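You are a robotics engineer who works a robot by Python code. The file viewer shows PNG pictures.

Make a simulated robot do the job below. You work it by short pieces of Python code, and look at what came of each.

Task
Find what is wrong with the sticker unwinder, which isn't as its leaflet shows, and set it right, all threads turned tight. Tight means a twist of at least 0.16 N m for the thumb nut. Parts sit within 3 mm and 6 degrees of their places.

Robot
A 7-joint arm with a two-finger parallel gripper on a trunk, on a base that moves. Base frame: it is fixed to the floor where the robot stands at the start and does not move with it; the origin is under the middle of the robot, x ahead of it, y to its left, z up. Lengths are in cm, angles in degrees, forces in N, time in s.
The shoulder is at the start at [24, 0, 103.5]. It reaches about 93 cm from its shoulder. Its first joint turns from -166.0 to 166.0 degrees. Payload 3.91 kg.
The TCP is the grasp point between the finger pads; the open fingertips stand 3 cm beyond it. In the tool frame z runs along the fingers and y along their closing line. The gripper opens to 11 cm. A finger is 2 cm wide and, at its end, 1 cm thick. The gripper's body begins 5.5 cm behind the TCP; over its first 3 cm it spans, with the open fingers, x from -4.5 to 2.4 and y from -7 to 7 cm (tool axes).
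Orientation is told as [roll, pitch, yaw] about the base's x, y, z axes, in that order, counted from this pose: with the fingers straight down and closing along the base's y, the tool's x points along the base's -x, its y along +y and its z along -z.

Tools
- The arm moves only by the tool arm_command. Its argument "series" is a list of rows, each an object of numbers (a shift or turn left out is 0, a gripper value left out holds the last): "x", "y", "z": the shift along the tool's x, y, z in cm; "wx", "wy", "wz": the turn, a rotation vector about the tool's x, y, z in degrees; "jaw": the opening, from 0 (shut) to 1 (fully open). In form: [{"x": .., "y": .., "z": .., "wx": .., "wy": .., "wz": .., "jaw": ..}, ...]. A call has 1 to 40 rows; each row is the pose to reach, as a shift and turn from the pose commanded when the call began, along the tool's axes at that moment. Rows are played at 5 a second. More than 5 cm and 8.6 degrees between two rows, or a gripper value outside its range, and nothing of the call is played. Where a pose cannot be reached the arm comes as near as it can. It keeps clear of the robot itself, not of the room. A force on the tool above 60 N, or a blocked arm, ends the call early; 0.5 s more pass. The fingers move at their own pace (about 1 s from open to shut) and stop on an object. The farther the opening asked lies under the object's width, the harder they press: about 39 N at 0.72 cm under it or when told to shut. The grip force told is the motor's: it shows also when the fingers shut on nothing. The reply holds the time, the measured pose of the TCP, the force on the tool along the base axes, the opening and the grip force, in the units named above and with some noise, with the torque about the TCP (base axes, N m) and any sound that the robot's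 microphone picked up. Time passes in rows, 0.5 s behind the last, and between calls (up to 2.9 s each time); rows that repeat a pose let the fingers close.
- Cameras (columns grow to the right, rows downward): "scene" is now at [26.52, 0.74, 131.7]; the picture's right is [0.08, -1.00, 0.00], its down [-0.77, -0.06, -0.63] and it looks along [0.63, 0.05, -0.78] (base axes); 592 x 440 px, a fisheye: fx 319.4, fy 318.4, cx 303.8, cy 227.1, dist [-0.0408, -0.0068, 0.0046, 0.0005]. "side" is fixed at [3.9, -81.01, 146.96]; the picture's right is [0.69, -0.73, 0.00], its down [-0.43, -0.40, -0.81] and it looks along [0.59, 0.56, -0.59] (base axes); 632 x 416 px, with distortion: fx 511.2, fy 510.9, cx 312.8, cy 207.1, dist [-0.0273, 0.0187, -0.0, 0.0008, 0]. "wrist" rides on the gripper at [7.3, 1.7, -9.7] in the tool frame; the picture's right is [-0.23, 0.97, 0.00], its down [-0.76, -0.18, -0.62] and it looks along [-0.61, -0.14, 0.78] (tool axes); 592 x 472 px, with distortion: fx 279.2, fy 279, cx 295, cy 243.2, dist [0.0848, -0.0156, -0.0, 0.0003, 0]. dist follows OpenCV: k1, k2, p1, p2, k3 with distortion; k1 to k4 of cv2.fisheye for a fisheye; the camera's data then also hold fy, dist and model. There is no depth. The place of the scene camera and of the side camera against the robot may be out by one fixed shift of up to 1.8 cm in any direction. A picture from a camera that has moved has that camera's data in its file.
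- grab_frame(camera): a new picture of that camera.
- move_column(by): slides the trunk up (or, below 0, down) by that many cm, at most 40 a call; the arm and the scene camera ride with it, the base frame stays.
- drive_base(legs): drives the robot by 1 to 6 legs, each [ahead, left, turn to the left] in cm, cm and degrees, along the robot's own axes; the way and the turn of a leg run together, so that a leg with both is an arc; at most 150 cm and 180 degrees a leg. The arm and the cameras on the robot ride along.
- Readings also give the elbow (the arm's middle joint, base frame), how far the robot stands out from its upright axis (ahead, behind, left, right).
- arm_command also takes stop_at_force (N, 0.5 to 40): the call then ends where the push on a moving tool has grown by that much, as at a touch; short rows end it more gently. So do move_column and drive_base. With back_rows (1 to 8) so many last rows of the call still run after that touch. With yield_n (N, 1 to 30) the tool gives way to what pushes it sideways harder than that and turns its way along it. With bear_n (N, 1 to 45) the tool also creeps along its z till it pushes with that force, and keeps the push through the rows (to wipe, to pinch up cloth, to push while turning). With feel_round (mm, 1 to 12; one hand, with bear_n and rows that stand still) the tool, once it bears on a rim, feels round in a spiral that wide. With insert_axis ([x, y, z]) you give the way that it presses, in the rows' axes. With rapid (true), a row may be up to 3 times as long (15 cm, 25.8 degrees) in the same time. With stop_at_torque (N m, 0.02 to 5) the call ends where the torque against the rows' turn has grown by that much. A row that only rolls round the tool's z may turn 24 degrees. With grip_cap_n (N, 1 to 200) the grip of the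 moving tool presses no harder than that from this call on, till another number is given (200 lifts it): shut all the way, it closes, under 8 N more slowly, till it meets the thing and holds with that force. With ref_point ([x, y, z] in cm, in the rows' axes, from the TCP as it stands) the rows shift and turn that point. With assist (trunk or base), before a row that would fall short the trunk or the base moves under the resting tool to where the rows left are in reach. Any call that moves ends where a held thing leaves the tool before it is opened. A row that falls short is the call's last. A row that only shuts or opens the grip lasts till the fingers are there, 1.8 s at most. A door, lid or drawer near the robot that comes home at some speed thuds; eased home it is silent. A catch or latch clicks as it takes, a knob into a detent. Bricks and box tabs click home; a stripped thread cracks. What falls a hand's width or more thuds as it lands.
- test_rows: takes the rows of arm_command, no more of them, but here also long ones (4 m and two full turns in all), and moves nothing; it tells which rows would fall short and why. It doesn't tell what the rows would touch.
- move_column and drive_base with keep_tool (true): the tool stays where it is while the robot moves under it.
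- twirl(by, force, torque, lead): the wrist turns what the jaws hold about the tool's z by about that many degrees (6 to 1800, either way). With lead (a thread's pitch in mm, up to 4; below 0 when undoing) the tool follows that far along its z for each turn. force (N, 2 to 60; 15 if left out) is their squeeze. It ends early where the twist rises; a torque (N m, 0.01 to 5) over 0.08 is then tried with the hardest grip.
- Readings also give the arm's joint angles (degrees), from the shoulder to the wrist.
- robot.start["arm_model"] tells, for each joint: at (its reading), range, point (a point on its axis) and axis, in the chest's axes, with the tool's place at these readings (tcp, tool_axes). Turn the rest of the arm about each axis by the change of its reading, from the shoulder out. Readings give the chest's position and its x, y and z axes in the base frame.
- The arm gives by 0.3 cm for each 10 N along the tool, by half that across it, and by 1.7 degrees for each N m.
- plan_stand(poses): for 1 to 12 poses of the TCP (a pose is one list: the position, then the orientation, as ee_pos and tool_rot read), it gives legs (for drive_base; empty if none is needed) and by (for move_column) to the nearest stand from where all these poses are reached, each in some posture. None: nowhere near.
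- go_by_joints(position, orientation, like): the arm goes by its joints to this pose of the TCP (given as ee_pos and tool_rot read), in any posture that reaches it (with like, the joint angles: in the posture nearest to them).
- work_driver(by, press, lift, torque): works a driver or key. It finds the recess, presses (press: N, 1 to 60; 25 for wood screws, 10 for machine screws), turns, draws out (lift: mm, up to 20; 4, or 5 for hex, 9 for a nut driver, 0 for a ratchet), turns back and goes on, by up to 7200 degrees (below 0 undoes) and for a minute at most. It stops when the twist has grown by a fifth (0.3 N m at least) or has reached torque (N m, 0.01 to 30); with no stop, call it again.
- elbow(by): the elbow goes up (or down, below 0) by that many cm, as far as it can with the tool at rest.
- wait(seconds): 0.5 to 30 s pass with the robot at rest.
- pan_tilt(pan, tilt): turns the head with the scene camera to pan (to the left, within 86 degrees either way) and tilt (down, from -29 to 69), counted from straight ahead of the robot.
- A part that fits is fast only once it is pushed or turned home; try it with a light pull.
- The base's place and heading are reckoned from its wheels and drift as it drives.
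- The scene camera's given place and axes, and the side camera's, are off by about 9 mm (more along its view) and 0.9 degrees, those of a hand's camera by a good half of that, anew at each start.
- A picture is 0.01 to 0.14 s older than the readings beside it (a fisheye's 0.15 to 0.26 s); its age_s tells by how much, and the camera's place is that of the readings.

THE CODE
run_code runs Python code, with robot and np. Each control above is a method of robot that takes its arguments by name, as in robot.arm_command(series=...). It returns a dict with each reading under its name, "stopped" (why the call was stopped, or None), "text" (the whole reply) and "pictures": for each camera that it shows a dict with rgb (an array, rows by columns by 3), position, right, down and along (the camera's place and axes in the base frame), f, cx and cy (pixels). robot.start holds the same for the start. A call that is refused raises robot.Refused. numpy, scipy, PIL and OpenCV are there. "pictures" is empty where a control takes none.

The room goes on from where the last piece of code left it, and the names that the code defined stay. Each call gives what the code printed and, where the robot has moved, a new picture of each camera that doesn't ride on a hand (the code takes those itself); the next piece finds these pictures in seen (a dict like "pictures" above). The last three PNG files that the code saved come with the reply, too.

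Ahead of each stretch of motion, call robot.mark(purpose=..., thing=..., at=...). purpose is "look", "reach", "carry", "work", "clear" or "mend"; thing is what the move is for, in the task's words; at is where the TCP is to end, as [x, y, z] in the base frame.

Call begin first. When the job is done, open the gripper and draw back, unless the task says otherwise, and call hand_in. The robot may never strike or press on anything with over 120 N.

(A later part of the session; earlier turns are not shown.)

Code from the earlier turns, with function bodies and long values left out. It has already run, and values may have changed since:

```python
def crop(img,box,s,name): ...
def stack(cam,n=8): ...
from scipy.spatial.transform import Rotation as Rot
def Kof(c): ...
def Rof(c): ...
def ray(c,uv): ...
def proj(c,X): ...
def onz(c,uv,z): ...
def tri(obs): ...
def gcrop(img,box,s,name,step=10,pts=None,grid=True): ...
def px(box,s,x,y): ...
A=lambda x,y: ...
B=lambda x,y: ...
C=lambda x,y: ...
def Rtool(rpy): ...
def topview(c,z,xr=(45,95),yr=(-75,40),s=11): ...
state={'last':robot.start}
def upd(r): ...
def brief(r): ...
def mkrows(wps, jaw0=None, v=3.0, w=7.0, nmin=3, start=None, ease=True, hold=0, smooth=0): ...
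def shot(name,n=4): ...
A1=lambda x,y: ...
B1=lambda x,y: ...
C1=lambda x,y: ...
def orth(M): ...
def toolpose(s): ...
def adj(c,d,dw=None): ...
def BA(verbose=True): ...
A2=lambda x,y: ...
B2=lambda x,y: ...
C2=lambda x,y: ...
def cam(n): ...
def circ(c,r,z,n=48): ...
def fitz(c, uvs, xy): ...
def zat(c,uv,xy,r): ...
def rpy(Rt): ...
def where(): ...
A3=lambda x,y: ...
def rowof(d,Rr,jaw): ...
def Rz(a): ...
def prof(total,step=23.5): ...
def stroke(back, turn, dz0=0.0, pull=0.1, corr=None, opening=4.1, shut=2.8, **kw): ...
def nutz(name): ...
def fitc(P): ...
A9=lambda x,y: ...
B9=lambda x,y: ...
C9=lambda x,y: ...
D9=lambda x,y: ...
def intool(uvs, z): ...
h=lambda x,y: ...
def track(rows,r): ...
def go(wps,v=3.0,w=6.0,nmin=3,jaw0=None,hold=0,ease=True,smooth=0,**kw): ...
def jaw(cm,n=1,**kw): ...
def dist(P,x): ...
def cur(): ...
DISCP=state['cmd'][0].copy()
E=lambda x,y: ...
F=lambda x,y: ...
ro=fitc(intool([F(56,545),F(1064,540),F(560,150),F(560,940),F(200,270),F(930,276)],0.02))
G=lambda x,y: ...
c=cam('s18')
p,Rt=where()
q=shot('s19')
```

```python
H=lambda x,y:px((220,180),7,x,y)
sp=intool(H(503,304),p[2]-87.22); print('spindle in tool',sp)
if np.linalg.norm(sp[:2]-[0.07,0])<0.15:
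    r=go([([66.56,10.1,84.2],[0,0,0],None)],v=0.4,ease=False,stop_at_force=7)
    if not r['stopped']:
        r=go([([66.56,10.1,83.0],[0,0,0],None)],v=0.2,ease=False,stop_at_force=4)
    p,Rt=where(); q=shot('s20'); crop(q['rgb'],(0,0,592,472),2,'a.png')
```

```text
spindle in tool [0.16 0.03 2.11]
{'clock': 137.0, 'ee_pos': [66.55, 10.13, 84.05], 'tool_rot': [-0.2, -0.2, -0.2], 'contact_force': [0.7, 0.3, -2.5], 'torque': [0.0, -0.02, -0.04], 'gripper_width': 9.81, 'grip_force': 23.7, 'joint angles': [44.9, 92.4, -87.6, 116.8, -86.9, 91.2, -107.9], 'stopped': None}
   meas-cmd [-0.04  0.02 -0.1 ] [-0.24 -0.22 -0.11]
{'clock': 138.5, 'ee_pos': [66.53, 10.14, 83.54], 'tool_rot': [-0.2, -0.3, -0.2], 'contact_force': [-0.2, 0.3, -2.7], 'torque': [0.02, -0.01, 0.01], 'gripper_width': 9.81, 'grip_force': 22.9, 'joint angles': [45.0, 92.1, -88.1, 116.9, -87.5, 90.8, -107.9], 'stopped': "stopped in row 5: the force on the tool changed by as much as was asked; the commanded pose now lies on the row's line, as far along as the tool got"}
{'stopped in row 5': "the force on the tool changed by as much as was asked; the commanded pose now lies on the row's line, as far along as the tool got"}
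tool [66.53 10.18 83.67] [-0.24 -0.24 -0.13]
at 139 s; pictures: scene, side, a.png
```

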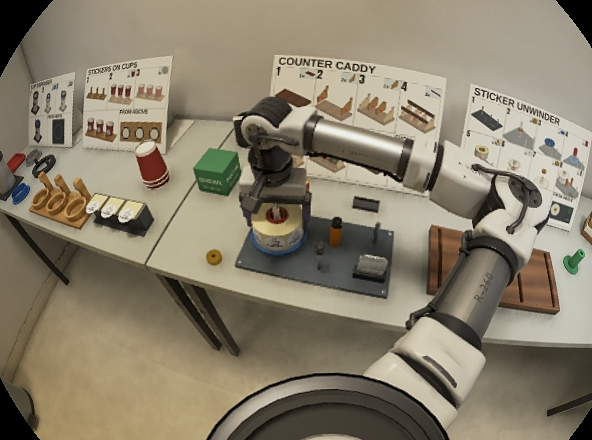

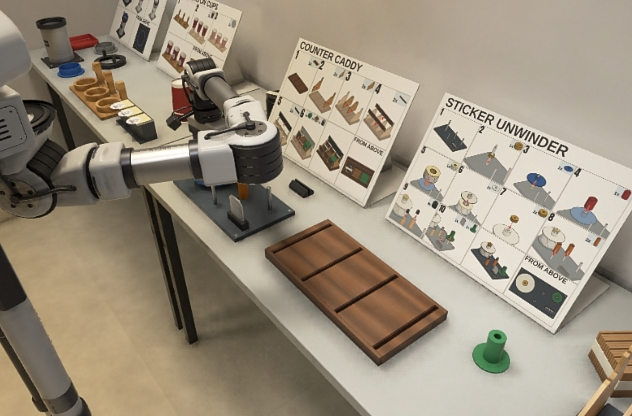

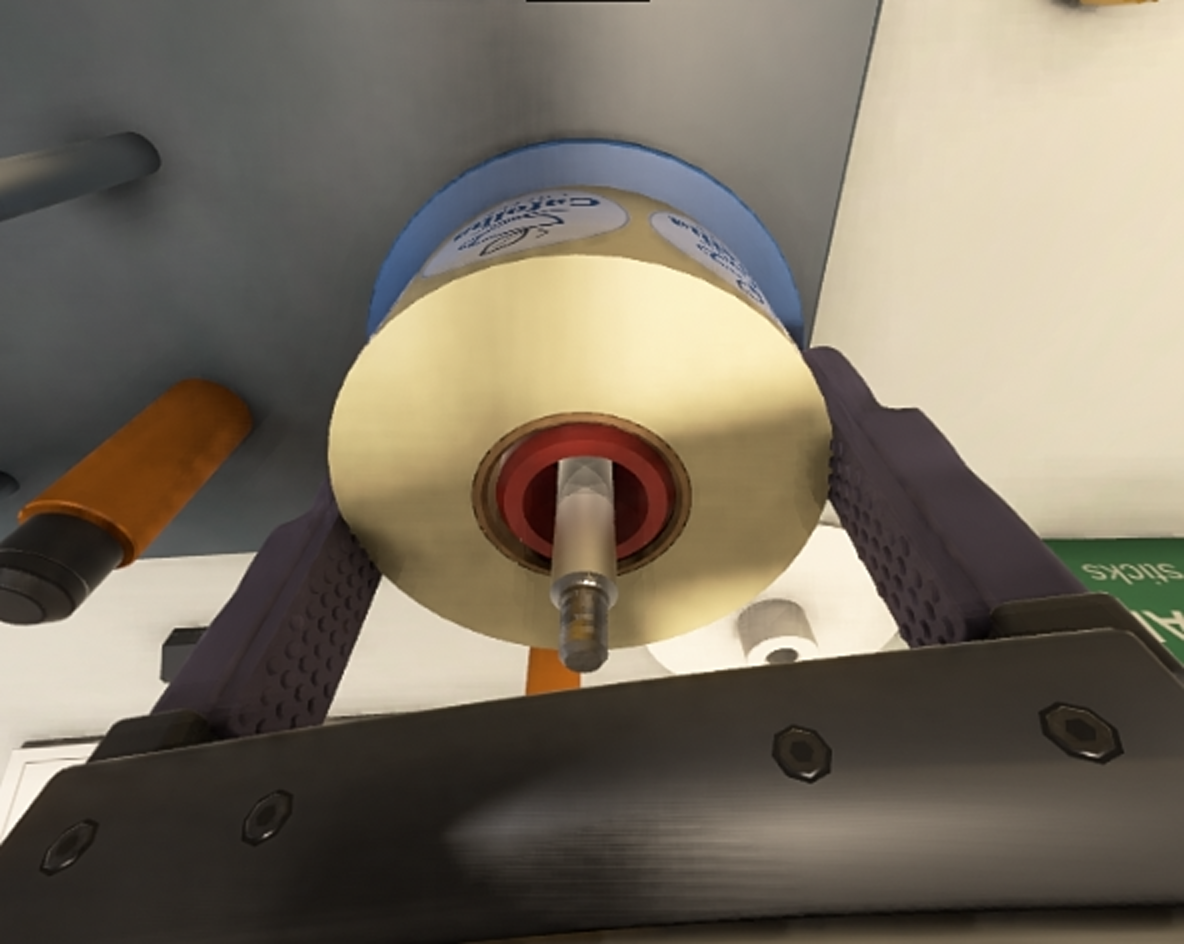

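```python
robot.mark(purpose='clear',thing='sticker roll',at=[66.55,10.1,89])
r=jaw(11)
robot.mark(purpose='reach',thing='white disc',at=DISCP.tolist())
r=go([([66.55,10.12,88.0],None,11),([70,11.0,90.0],None,9.5),([79.5,14.8,88.0],None,4.4),([DISCP[0]+.05,DISCP[1],82.3],[0,0,0],4.2)],smooth=0.7,jaw0=11,hold=1)
p,Rt=where(); q=shot('s21'); crop(q['rgb'],(0,0,592,472),2,'a.png')
gcrop(q['rgb'],(240,140,350,250),9,'b.png')
```

```text
{'clock': 139.3, 'ee_pos': [66.53, 10.15, 83.54], 'tool_rot': [-0.2, -0.3, -0.2], 'contact_force': [1.0, 0.3, -0.3], 'torque': [0.0, -0.02, -0.02], 'gripper_width': 10.98, 'grip_force': 0.1, 'joint angles': [45.0, 92.1, -88.2, 116.9, -87.5, 90.8, -107.9], 'stopped': None}
   mean force [-0.34, -0.22, -0.82]
{'clock': 142.5, 'ee_pos': [80.9, 15.36, 82.25], 'tool_rot': [0.2, 0.2, 0.0], 'contact_force': [-0.9, 0.1, -0.2], 'torque': [-0.01, 0.0, -0.01], 'gripper_width': 4.23, 'grip_force': 0.2, 'joint angles': [25.9, 91.3, -90.5, 81.8, -88.3, 89.7, -124.0], 'stopped': None}
   meas-cmd [ 0.05  0.1  -0.05] [ 0.16  0.17 -0.02]
tool [80.91 15.33 82.25] [ 0.16  0.17 -0.02]
at 143 s; pictures: scene, side, a.png, b.png
```

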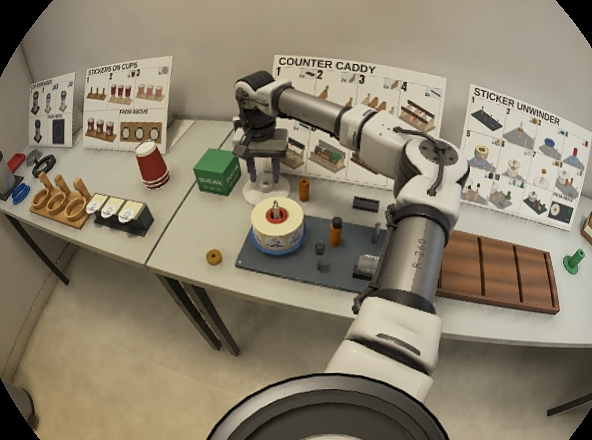

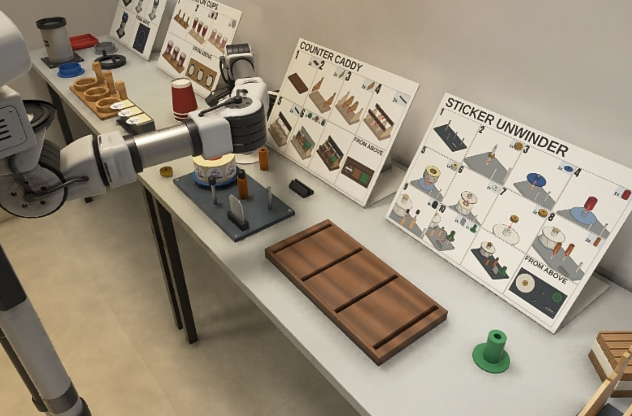

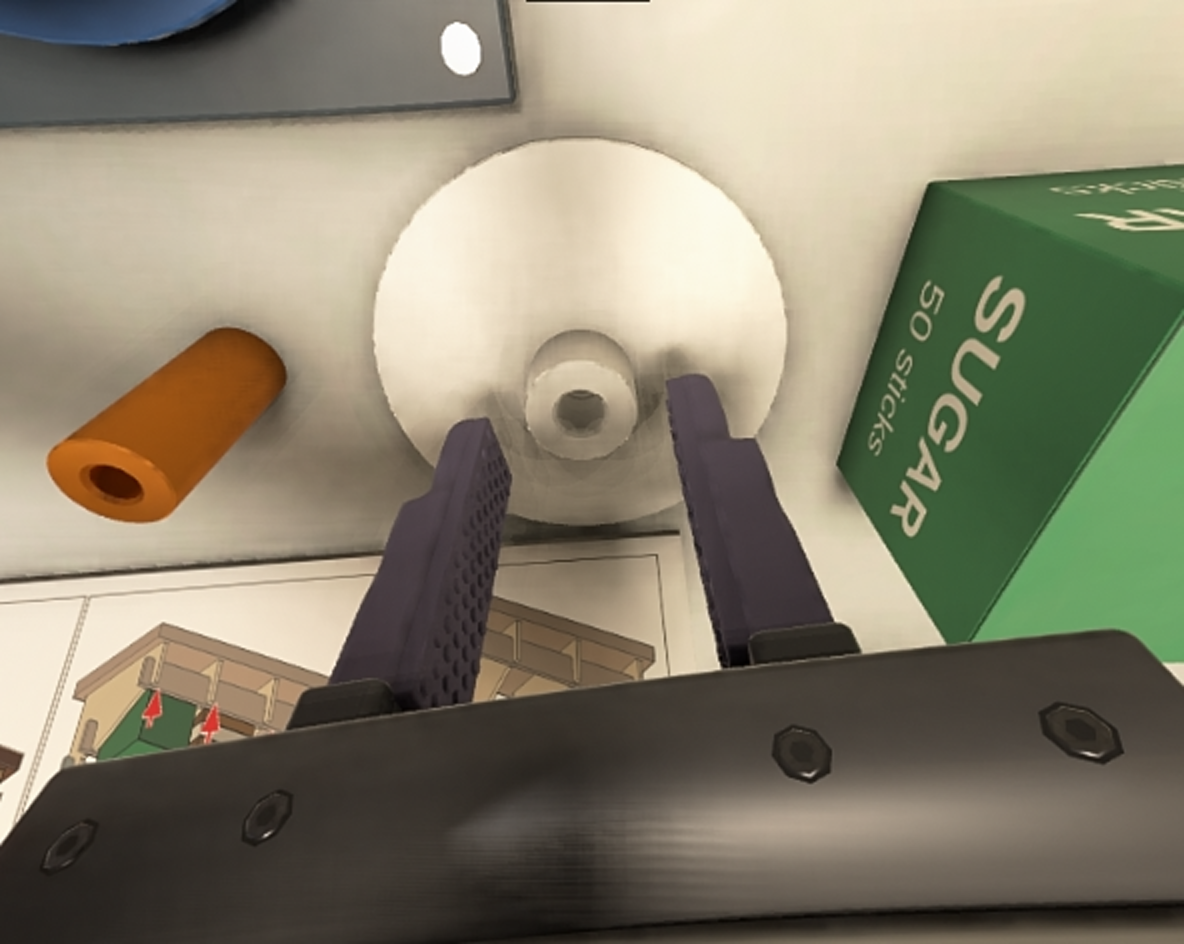

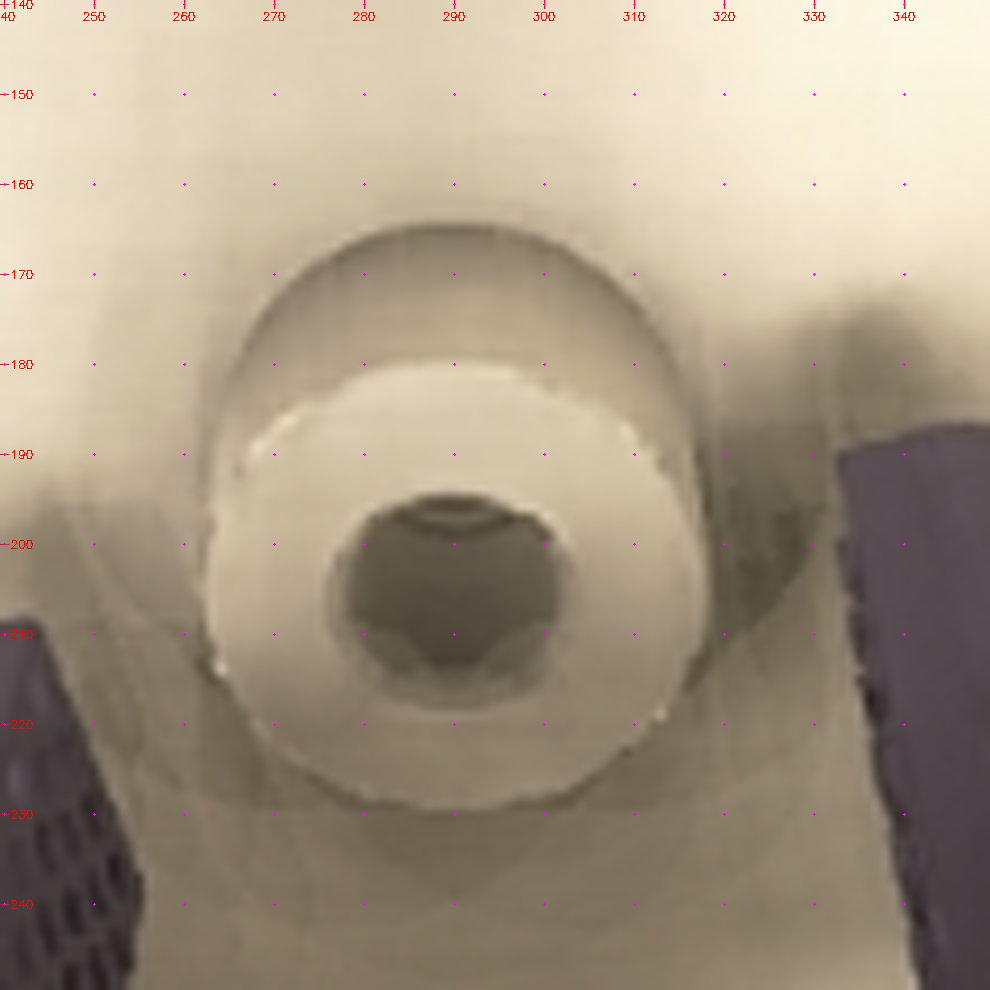

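```python
d=fitc(intool([h(374,335),h(787,330),h(580,138),h(575,524),h(420,212),h(740,205)],p[2]-76.35)); print(d)
dc=p+Rt@[d[0][0],d[0][1],p[2]-76.35]; print('disc centre',dc)
r=go([([dc[0],dc[1]-0.05,79.75],[0,0,0],3.8)],v=1.0,nmin=4,stop_at_force=8)
r=jaw(2.4,2)
p,Rt=where(); DZ=p[2]-76.0
robot.mark(purpose='carry',thing='white disc',at=[66.52,10.1,87.3])
r=go([([80.7,15.2,85.5],None,None),([78,14.3,92.0],None,None),([68,10.7,92.6],None,None),([66.52,10.1,91.9],[0,0,0],None)],smooth=0.6,hold=1)
p,Rt=where(); q=shot('s22'); crop(q['rgb'],(0,0,592,472),2,'a.png')
```

```text
(array([ 0.01, -0.06,  5.81]), array([ 0.02, -0.03,  0.  ,  0.  , -0.04,  0.04]))
disc centre [80.89 15.29 76.35]
{'clock': 144.1, 'ee_pos': [80.93, 15.29, 79.74], 'tool_rot': [0.2, 0.2, 0.0], 'contact_force': [0.8, -0.3, -0.5], 'torque': [-0.02, 0.01, 0.02], 'gripper_width': 3.83, 'grip_force': 0.1, 'joint angles': [26.0, 89.6, -92.1, 81.8, -89.8, 87.9, -124.1], 'stopped': None}
   meas-cmd [0.   0.02 0.03] [0.21 0.22 0.04]
{'clock': 145.3, 'ee_pos': [80.93, 15.29, 79.74], 'tool_rot': [0.2, 0.2, 0.0], 'contact_force': [-0.1, -0.2, 0.9], 'torque': [-0.01, 0.02, 0.02], 'gripper_width': 2.86, 'grip_force': 22.7, 'joint angles': [26.0, 89.6, -92.1, 81.8, -89.8, 87.9, -124.1], 'stopped': None}
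   mean force [-0.04, 0.09, 0.2]
tool [80.89 15.26 79.77] [0.21 0.21 0.04]
{'clock': 148.1, 'ee_pos': [66.63, 9.95, 91.92], 'tool_rot': [0.2, 0.2, 0.0], 'contact_force': [-0.2, 0.4, -1.4], 'torque': [-0.01, 0.04, -0.02], 'gripper_width': 2.86, 'grip_force': 22.7, 'joint angles': [45.0, 97.2, -79.3, 114.4, -78.6, 96.5, -109.1], 'stopped': None}
   meas-cmd [ 0.1  -0.25  0.01] [0.2  0.18 0.  ]
tool [66.62  9.85 91.91] [0.2  0.18 0.  ]
at 148 s; pictures: scene, side, a.png
```

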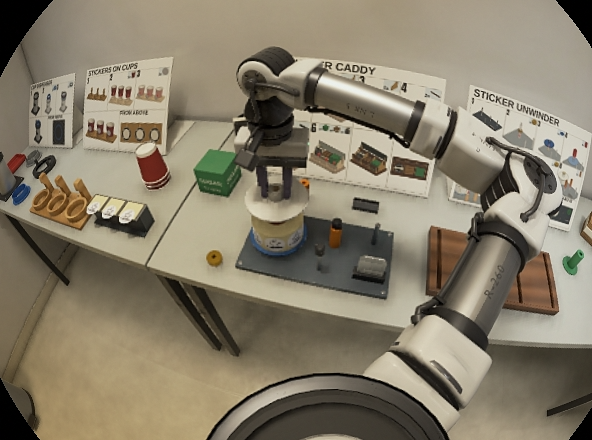

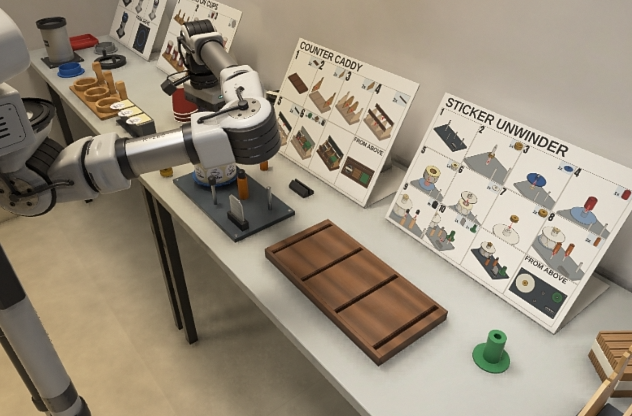

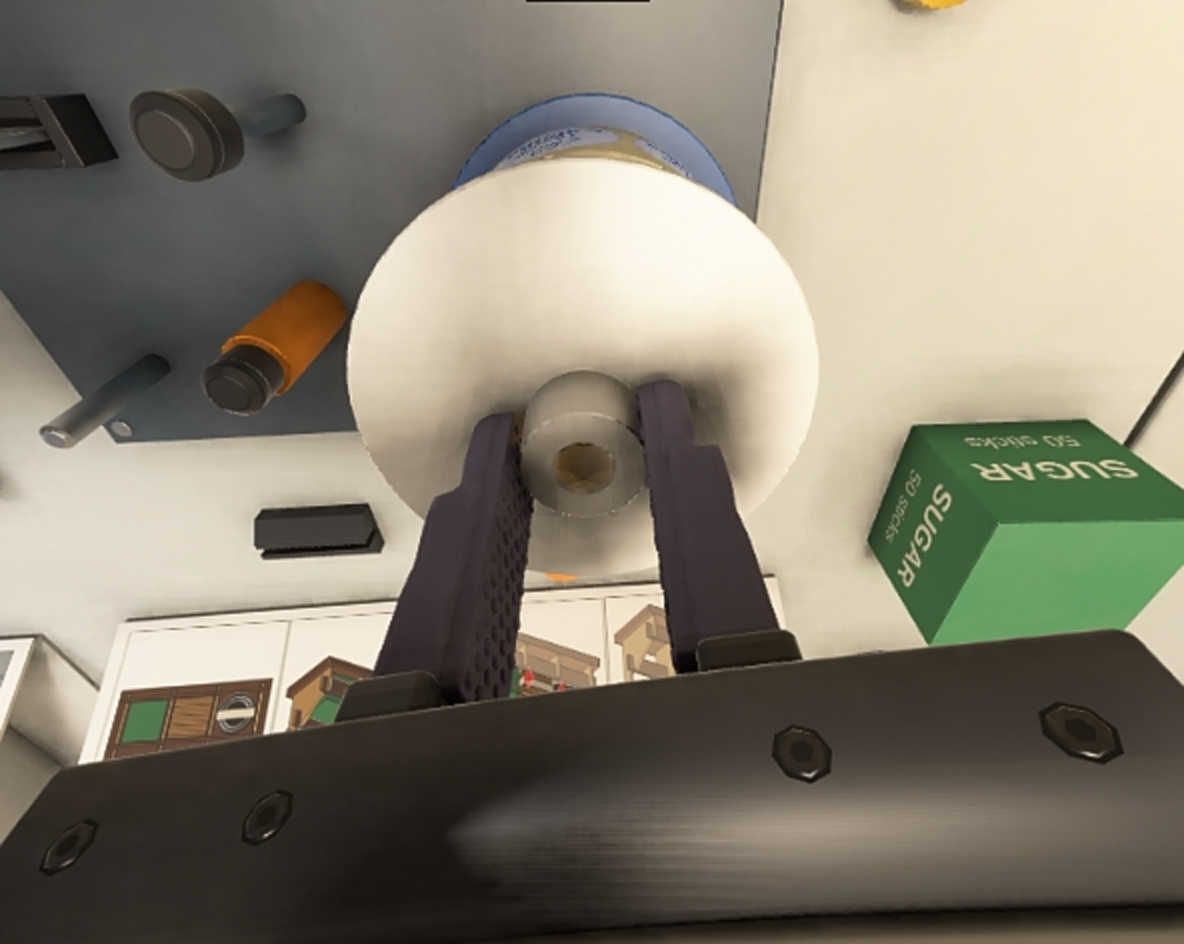

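```python
print('disc in tool',fitc(intool([h(347,365),h(819,365),h(583,158),h(560,573),h(400,232),h(765,232)],DZ-0.33))[0])
b=fitc(intool([h(457,185),h(590,93),h(735,205),h(510,119),h(680,125)],p[2]-78.7)); print('blue in tool',b, p+Rt@[b[0][0],b[0][1],p[2]-78.7])
r=go([([66.53,10.17,91.3],[0,0,0],None),([66.53,10.17,90.3],[0,0,0],None)],v=0.3,stop_at_force=4)
p,Rt=where()
if not r['stopped'] and np.linalg.norm(p[:2]-[66.54,10.12])<0.15:
    r=go([([*state['cmd'][0][:2],86.9],[0,0,0],None)],v=0.3,ease=False,stop_at_force=6)
    p,Rt=where()
q=shot('s23'); crop(q['rgb'],(0,0,592,472),2,'a.png')
```

```text
disc in tool [0.04 0.01 5.8 ]
blue in tool (array([0.31, 0.33, 5.63]), array([-0.01,  0.01,  0.01,  0.01, -0.03])) [66.28 10.22 78.7 ]
{'clock': 150.1, 'ee_pos': [66.64, 10.21, 90.15], 'tool_rot': [0.2, 0.2, 0.0], 'contact_force': [0.7, -0.8, -0.7], 'torque': [0.01, -0.02, 0.02], 'gripper_width': 2.86, 'grip_force': 23.1, 'joint angles': [44.7, 96.1, -81.2, 115.1, -80.4, 95.2, -108.7], 'stopped': None}
   meas-cmd [ 0.05 -0.05 -0.09] [0.12 0.17 0.07]
tool [66.58 10.12 90.21] [0.12 0.17 0.08]
{'clock': 153.1, 'ee_pos': [66.5, 10.11, 87.33], 'tool_rot': [0.2, 0.1, 0.1], 'contact_force': [-2.5, -0.6, 1.3], 'torque': [0.01, 0.09, -0.03], 'gripper_width': 2.86, 'grip_force': 23.0, 'joint angles': [44.9, 94.3, -84.2, 116.0, -83.4, 93.2, -108.5], 'stopped': "stopped in row 12: the force on the tool changed by as much as was asked; the commanded pose now lies on the row's line, as far along as the tool got"}
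{'stopped in row 12': "the force on the tool changed by as much as was asked; the commanded pose now lies on the row's line, as far along as the tool got"}
tool [66.53 10.16 87.37] [0.15 0.05 0.09]
at 153 s; pictures: scene, side, a.png
```

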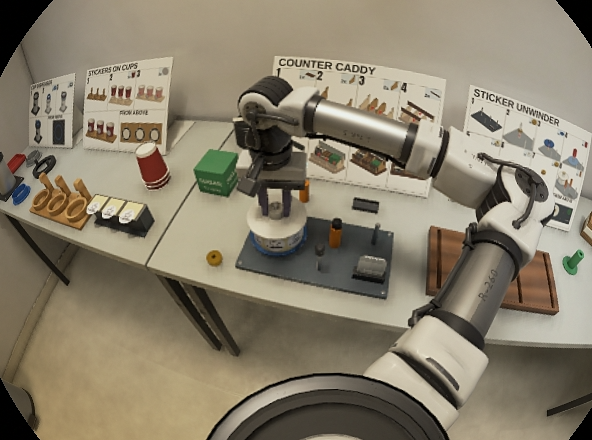

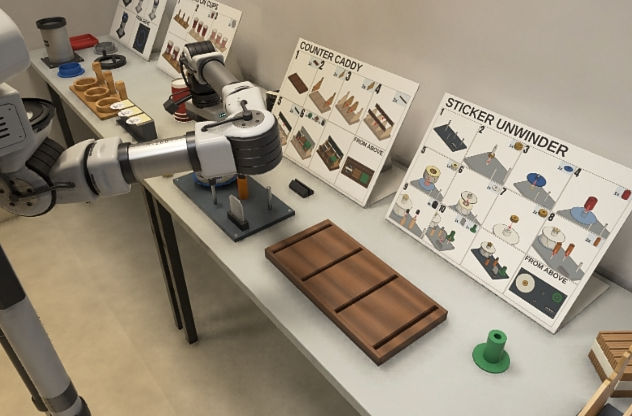

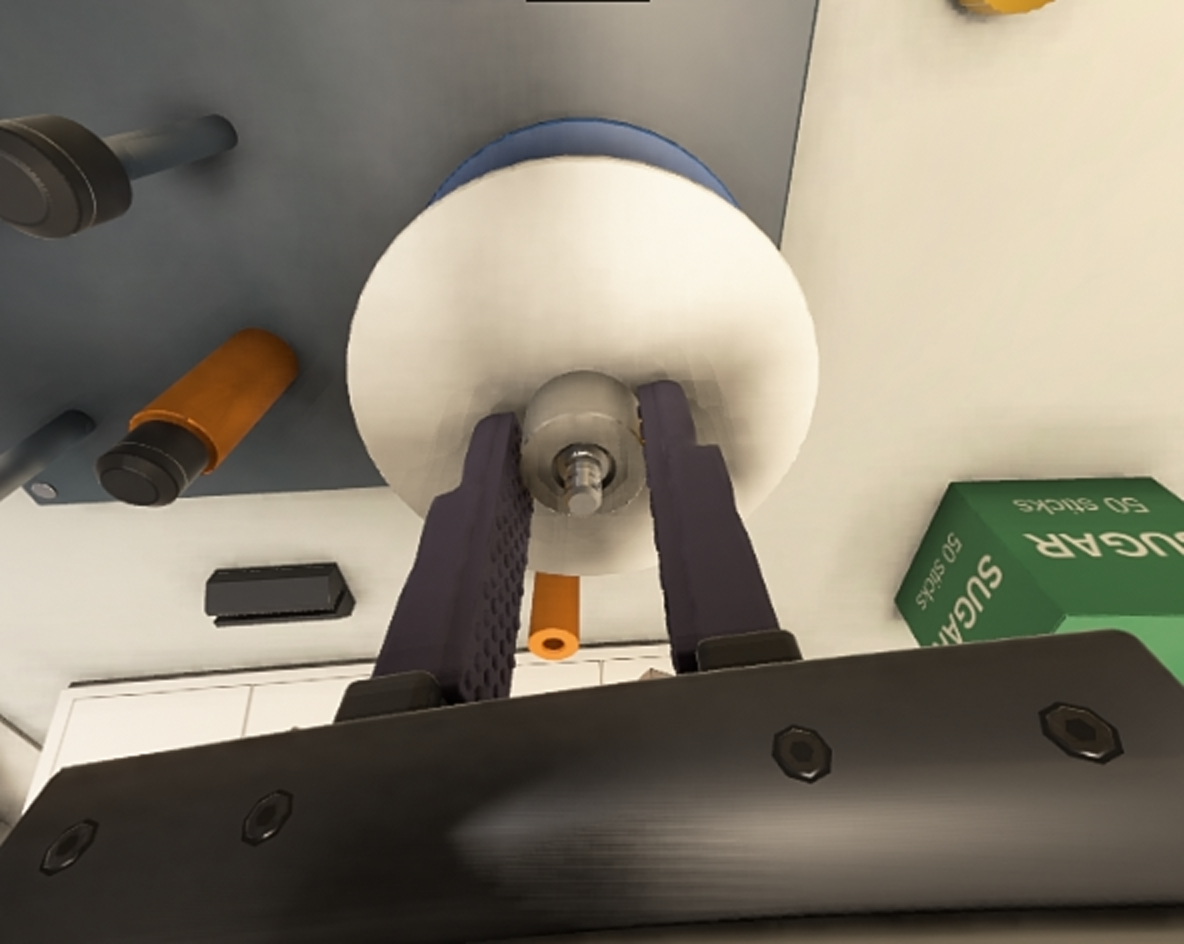

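```python
print('stud in tool',intool(h(583,504),p[2]-87.22))
robot.mark(purpose='clear',thing='white disc',at=[66.5,10.1,91.5])
r=jaw(4.2)
robot.mark(purpose='reach',thing='thumb nut',at=[60.0,22.57,79.35])
r=go([([66.52,10.15,91.5],None,None),([61,20.6,91.3],None,None),([60.02,22.5,87],None,None),([60.02,22.52,82.3],[0,0,0],None)],smooth=0.7,hold=1)
p,Rt=where(); q=shot('s24'); crop(q['rgb'],(0,0,592,472),2,'a.png')
gcrop(q['rgb'],(240,140,350,250),9,'b.png')
```

```text
stud in tool [0.04 0.01 0.15]
{'clock': 153.9, 'ee_pos': [66.57, 10.27, 87.35], 'tool_rot': [0.2, 0.1, 0.1], 'contact_force': [0.5, -0.4, 0.2], 'torque': [-0.01, -0.01, 0.04], 'gripper_width': 4.15, 'grip_force': 0.1, 'joint angles': [44.8, 94.3, -84.2, 115.8, -83.4, 93.2, -108.6], 'stopped': None}
   mean force [-1.64, -0.35, 0.25]
{'clock': 156.7, 'ee_pos': [60.08, 22.42, 82.16], 'tool_rot': [0.2, 0.1, 0.1], 'contact_force': [-0.2, -0.5, 0.0], 'torque': [0.05, -0.01, 0.01], 'gripper_width': 4.15, 'grip_force': 0.2, 'joint angles': [27.7, 93.5, -91.6, 119.1, -87.5, 86.7, -88.7], 'stopped': None}
   meas-cmd [ 0.03 -0.09 -0.13] [0.19 0.12 0.1 ]
tool [60.05 22.43 82.17] [0.19 0.12 0.1 ]
at 157 s; pictures: scene, side, a.png, b.png
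```

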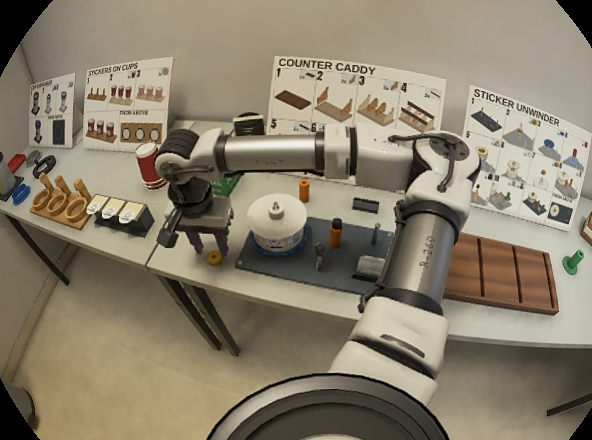

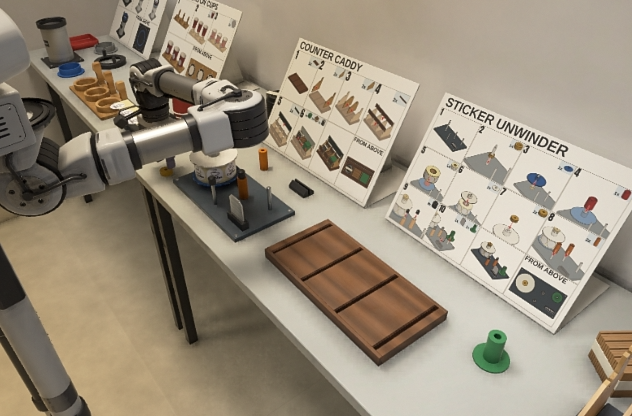

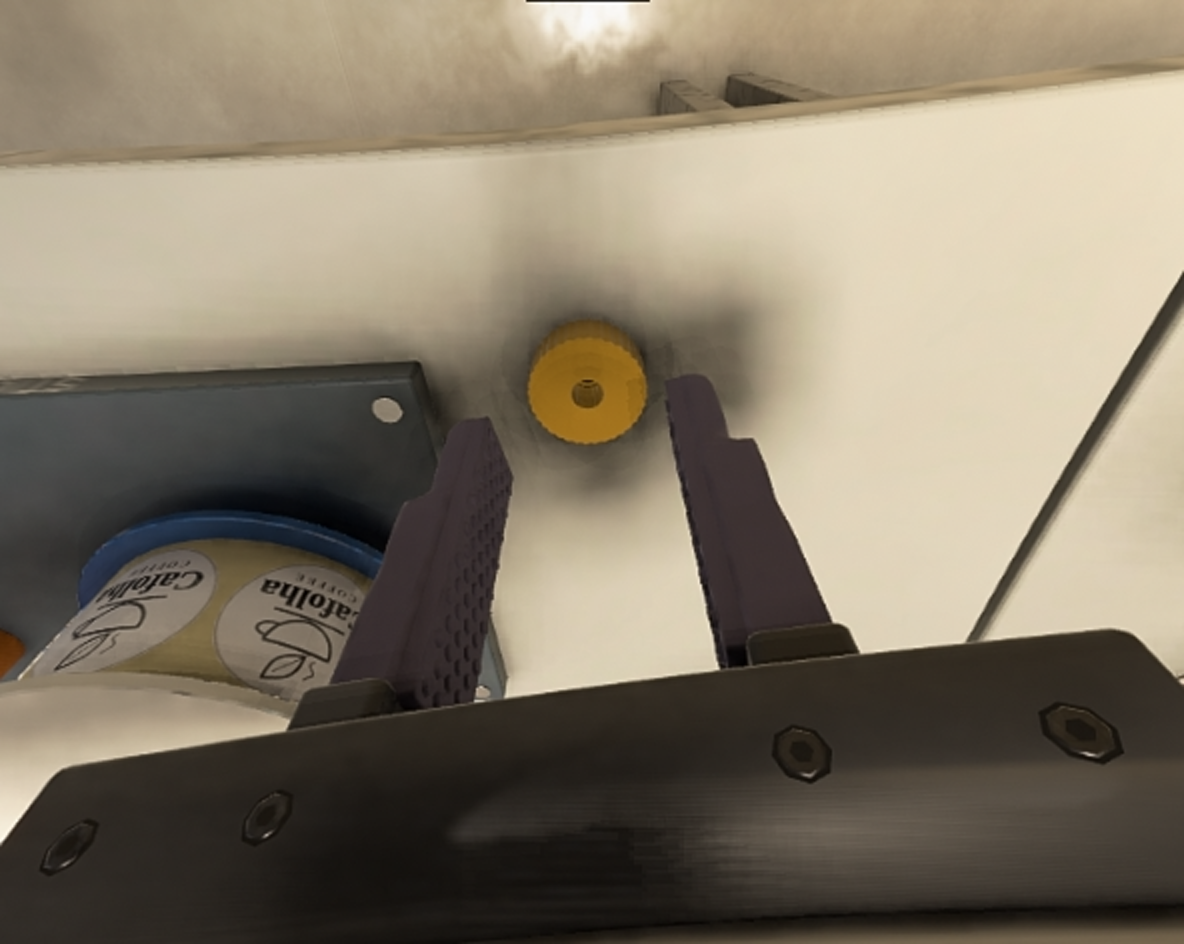

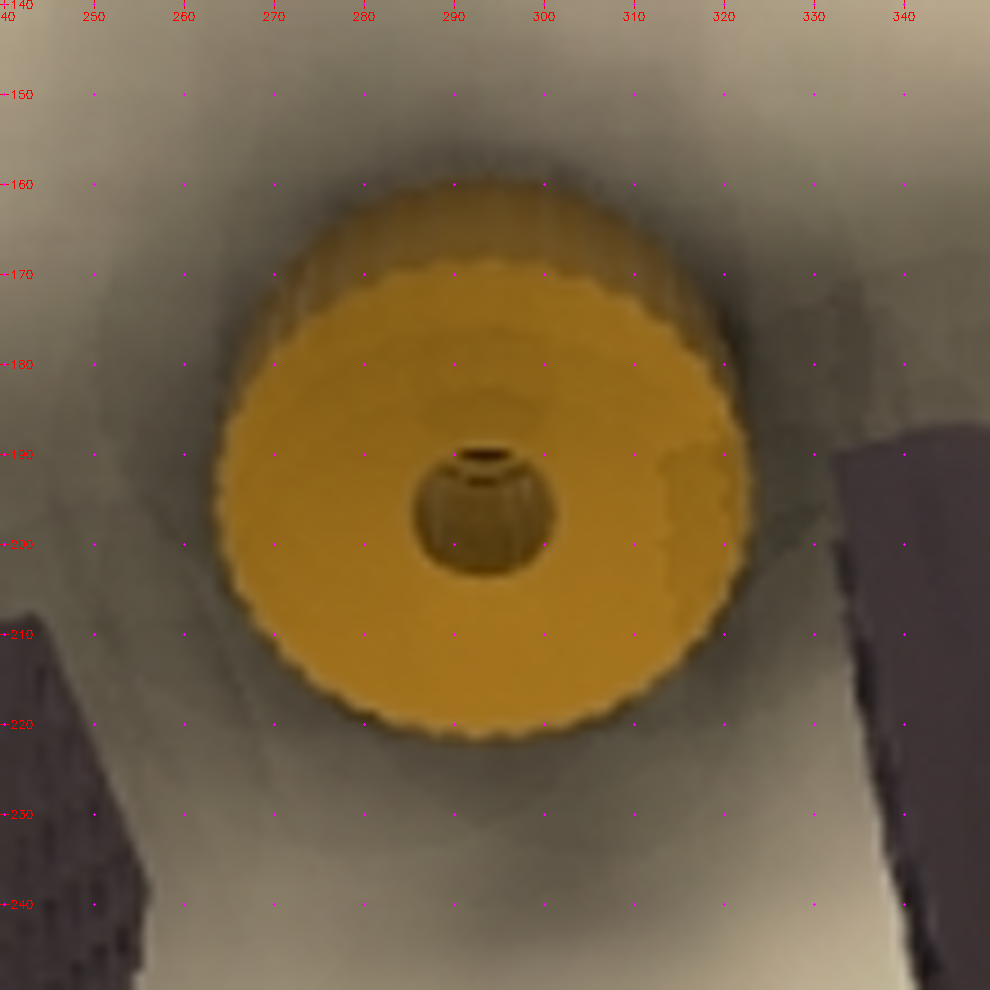

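```python
n=fitc(intool([D9(214,500),D9(755,500),D9(484,257),D9(484,743)],p[2]-77.5)); print(n, intool(D9(484,513),p[2]-77.5))
nc=p+Rt@intool(D9(484,513),p[2]-77.5); print(nc,state['cmd'][0])
tgt=state['cmd'][0]+(nc-p)*np.array([1,1,0]); 
r=go([([tgt[0],tgt[1]-0.03,79.4],[0,0,0],3.9)],v=0.8,nmin=4,stop_at_force=8)
p,Rt=where(); q=shot('s25'); gcrop(q['rgb'],(240,170,350,280),9,'a.png')
```

```text
(array([0.1 , 0.11, 1.65]), array([-0.01, -0.01,  0.01,  0.01])) [0.13 0.12 4.67]
[59.92 22.56 77.5 ] [60.03 22.5  82.27]
{'clock': 158.4, 'ee_pos': [59.94, 22.71, 79.43], 'tool_rot': [0.2, 0.1, 0.0], 'contact_force': [-0.8, -0.1, 0.1], 'torque': [-0.01, -0.01, -0.04], 'gripper_width': 3.97, 'grip_force': 0.1, 'joint angles': [27.1, 91.7, -94.9, 119.1, -90.6, 84.7, -88.1], 'stopped': None}
   meas-cmd [0.06 0.11 0.08] [0.17 0.07 0.01]
tool [59.95 22.7  79.48] [0.17 0.07 0.01]
at 158 s; pictures: scene, side, a.png
```

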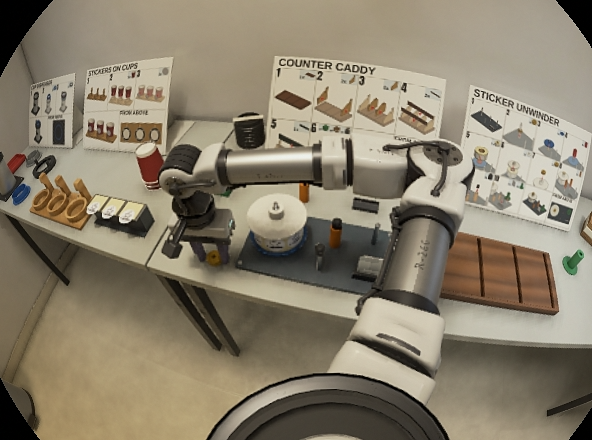

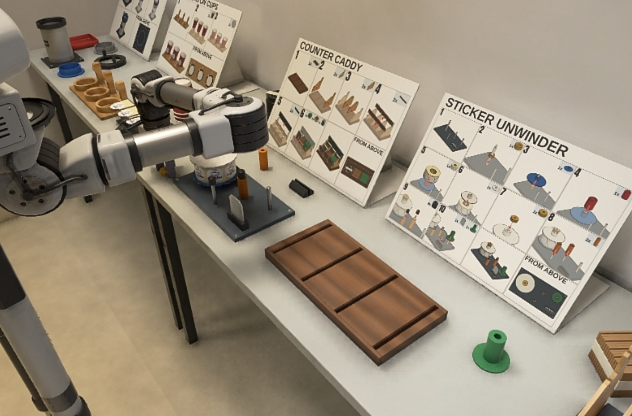

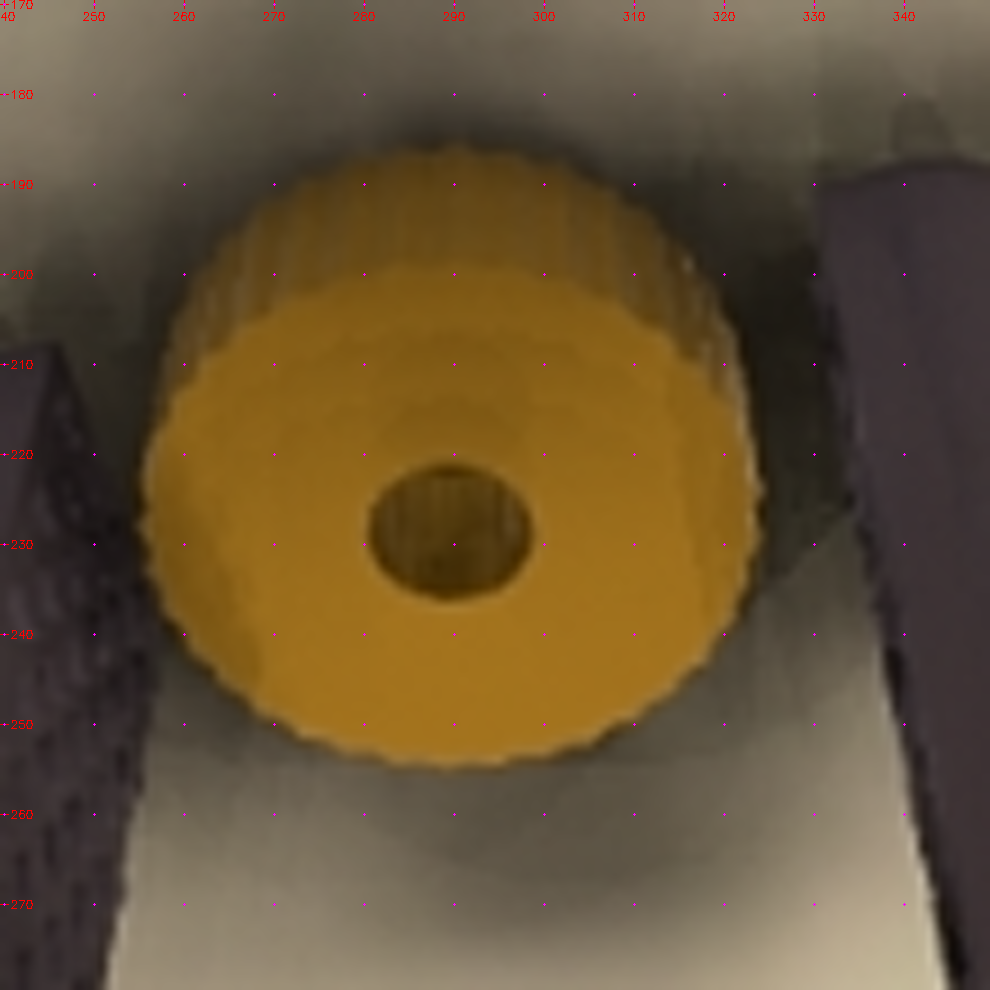

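```python
J=lambda x,y:px((240,170),9,x,y)
print('nut in tool',intool(J(451,532),p[2]-77.5))
NB=p[2]-76.0
r=jaw(2.65,2)
robot.mark(purpose='carry',thing='thumb nut',at=[66.52,10.12,90.1])
r=go([([59.95,22.6,87],None,None),([61,20.6,92.0],[0,0,8],None),([66.0,11.1,92.4],[0,0,30],None),([66.52,10.15,91.6],[0,0,33],None)],smooth=0.6,v=2.6,hold=1)
p,Rt=where(); q=shot('s26'); gcrop(q['rgb'],(230,140,360,280),7,'a.png')
```

```text
nut in tool [-0.05 -0.1   1.98]
{'clock': 159.4, 'ee_pos': [59.94, 22.71, 79.44], 'tool_rot': [0.2, 0.1, 0.0], 'contact_force': [0.1, 1.3, -0.3], 'torque': [0.01, -0.02, 0.0], 'gripper_width': 3.12, 'grip_force': 22.3, 'joint angles': [27.2, 91.7, -94.9, 119.1, -90.6, 84.7, -88.1], 'stopped': None}
   mean force [-0.29, 0.23, -0.05]
{'clock': 162.5, 'ee_pos': [66.53, 10.24, 91.59], 'tool_rot': [0.1, 0.1, 32.6], 'contact_force': [0.7, -0.6, -1.1], 'torque': [-0.01, -0.01, -0.01], 'gripper_width': 3.12, 'grip_force': 23.3, 'joint angles': [44.2, 94.8, -78.6, 114.7, -80.7, 98.3, -141.0], 'stopped': None}
   meas-cmd [ 0.06 -0.01  0.05] [ 0.08  0.08 -0.32]
tool [66.58 10.14 91.65] [ 0.11  0.03 32.68]
at 163 s; pictures: scene, side, a.png
```

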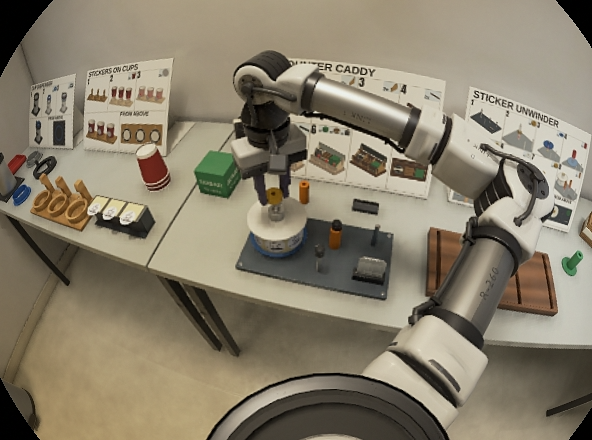

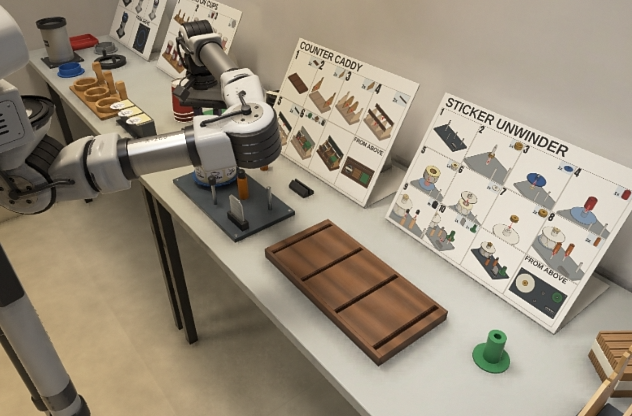

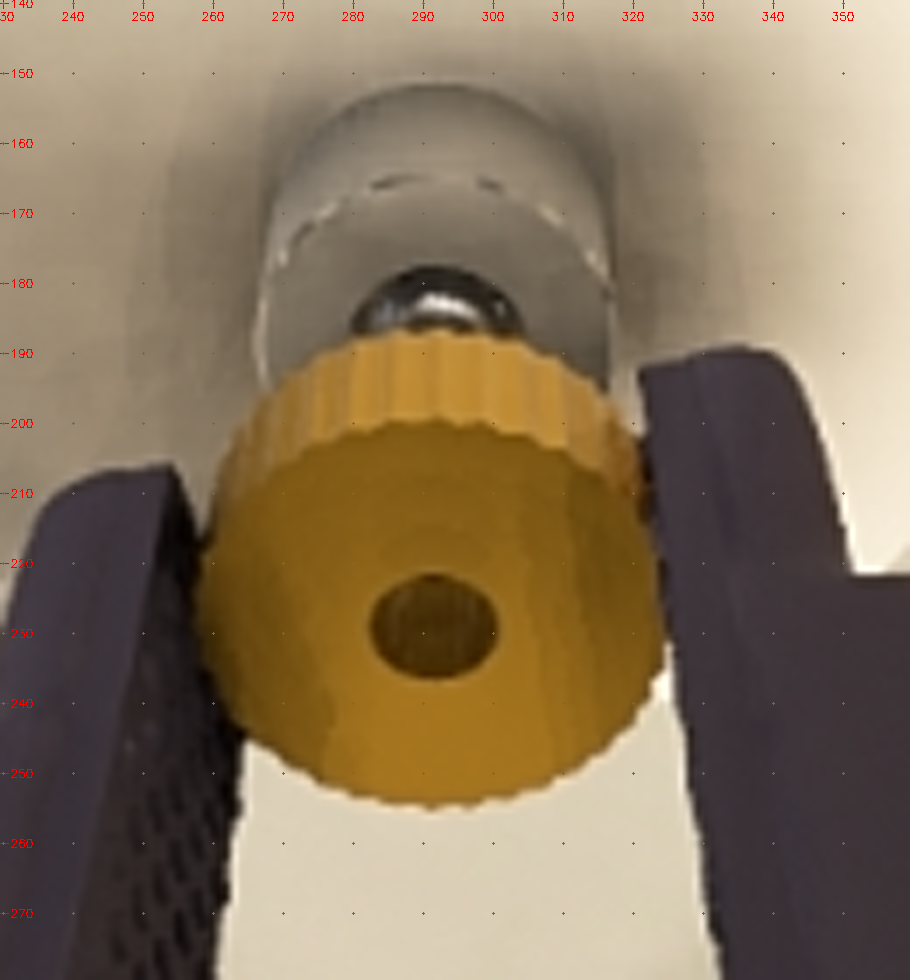

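```python
K=lambda x,y:px((230,140),7,x,y)
nt=intool(K(434,627),1.98); print('nut',nt)
hb=fitc(intool([K(256,330),K(437,176),K(612,325),K(300,227),K(570,228),K(270,410)],p[2]-85.9)); print('hub top',hb)
off=hb[0][:2]-nt[:2]; print('off tool',off,'world',Rt@[*off,0])
```

```text
nut [-0.1  -0.02  1.98]
hub top (array([ 0.02, -0.02,  1.49]), array([-0.02, -0.01, -0.02,  0.01,  0.02,  0.02]))
off tool [0.12 0.  ] world [-0.1  -0.06  0.  ]
at 163 s; pictures: none, as the robot has not moved
```

```python
t=state['cmd'][0]+np.array([-0.08,-0.05,0])
r=go([([t[0],t[1],91.0],None,None),([t[0],t[1],89.6],None,None)],v=0.2,ease=False,stop_at_force=4)
p,Rt=where(); print('nut bottom',p[2]-NB); q=shot('s27'); gcrop(q['rgb'],(230,140,360,280),7,'a.png')
```

```text
{'clock': 165.3, 'ee_pos': [66.3, 10.19, 90.06], 'tool_rot': [0.1, 0.2, 33.1], 'contact_force': [-0.9, 2.9, -0.5], 'torque': [0.06, 0.0, -0.01], 'gripper_width': 3.12, 'grip_force': 22.9, 'joint angles': [44.5, 93.6, -80.4, 115.6, -82.4, 97.1, -141.2], 'stopped': "stopped in row 11: the force on the tool changed by as much as was asked; the commanded pose now lies on the row's line, as far along as the tool got"}
{'stopped in row 11': "the force on the tool changed by as much as was asked; the commanded pose now lies on the row's line, as far along as the tool got"}
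tool [66.33 10.15 90.08] [ 0.08  0.1  33.14]
nut bottom 86.5990592098312
at 165 s; pictures: scene, side, a.png
```

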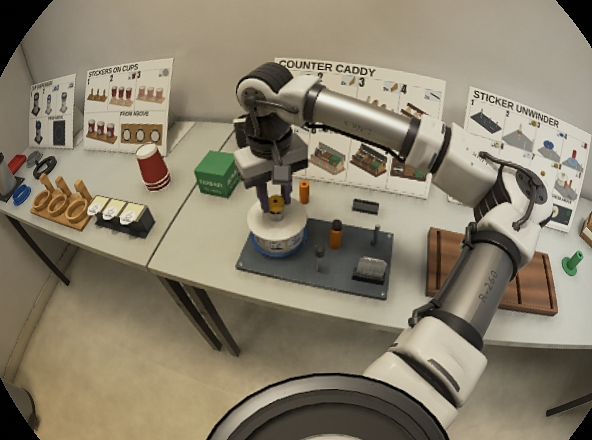

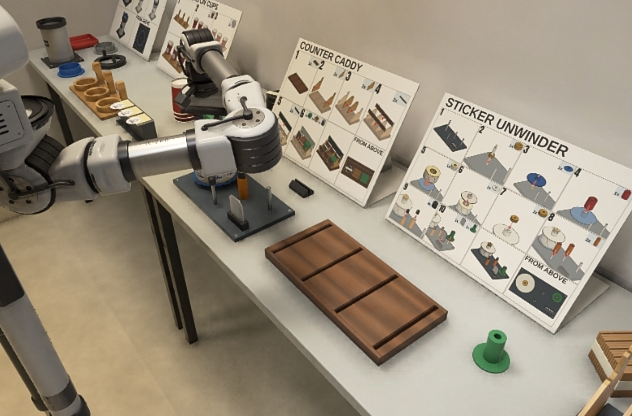

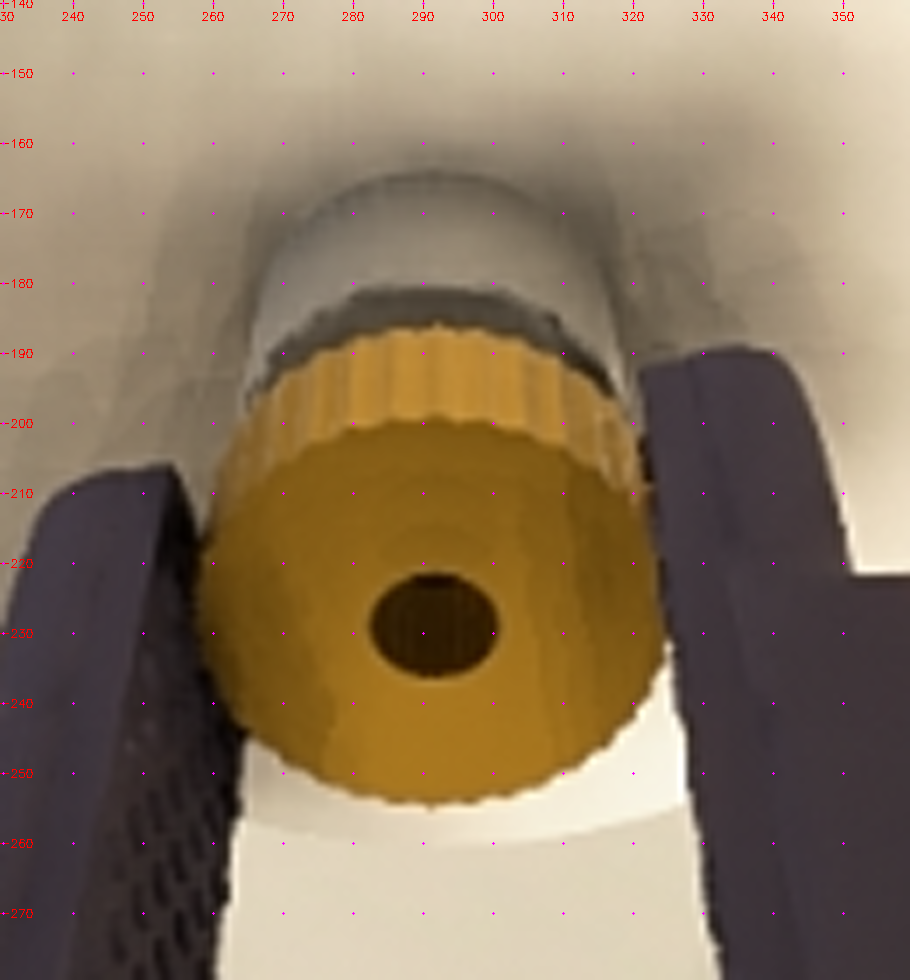

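```python
robot.mark(purpose='work',thing='thumb nut',at=[66.45,10.14,89.6])
cx=np.array([-0.09,0,0])
rows=[rowof([0,0,0.1],Rot.identity(),2.65)]
for f in prof(280,step=19):
    Rr=Rz(280*f); rows.append(rowof(cx-Rr.apply(cx)+[0,0,0.1+280/360*0.125*f],Rr,2.65))
rows+=[rows[-1]]*3
r=upd(robot.arm_command(series=rows,stop_at_torque=0.15)); print(r['text'])
p,Rt=where(); q=shot('s28'); gcrop(q['rgb'],(230,140,360,280),7,'a.png')
```

```text
clock: 169.4
ee_pos: [66.42, 10.07, 89.93]
tool_rot: [0.0, -0.3, 112.7]
contact_force: [-2.0, 2.8, 2.6]
mean force: [-3.05, 2.28, 2.34]
torque: [0.03, -0.02, 0.01]
gripper_width: 3.12
grip_force: 22.7
joint angles: [45.9, 108.7, -89.9, 115.5, -72.8, 82.0, 135.7]
elbow: [50.36, -21.9, 114.26]
joints allow a turn about the tool's z of: [40.0, -310.0]
trunk travel left (down, up): [-54.3, 13.9]
robot x, y, heading: [0.12, -0.04, -0.0]
stands out: [72.6, 34.0, 34.0, 34.0]
chest position: [13.98, 0.03, 102.8]
chest axes: [[1.0, 0.0, 0.0004], [0.0, 1.0, -0.0001], [-0.0004, 0.0001, 1.0]]
head pan, tilt: [4.5, 50.9]
tool [66.46 10.08 89.97] [ -0.08  -0.34 112.74]
at 169 s; pictures: scene, side, a.png
```

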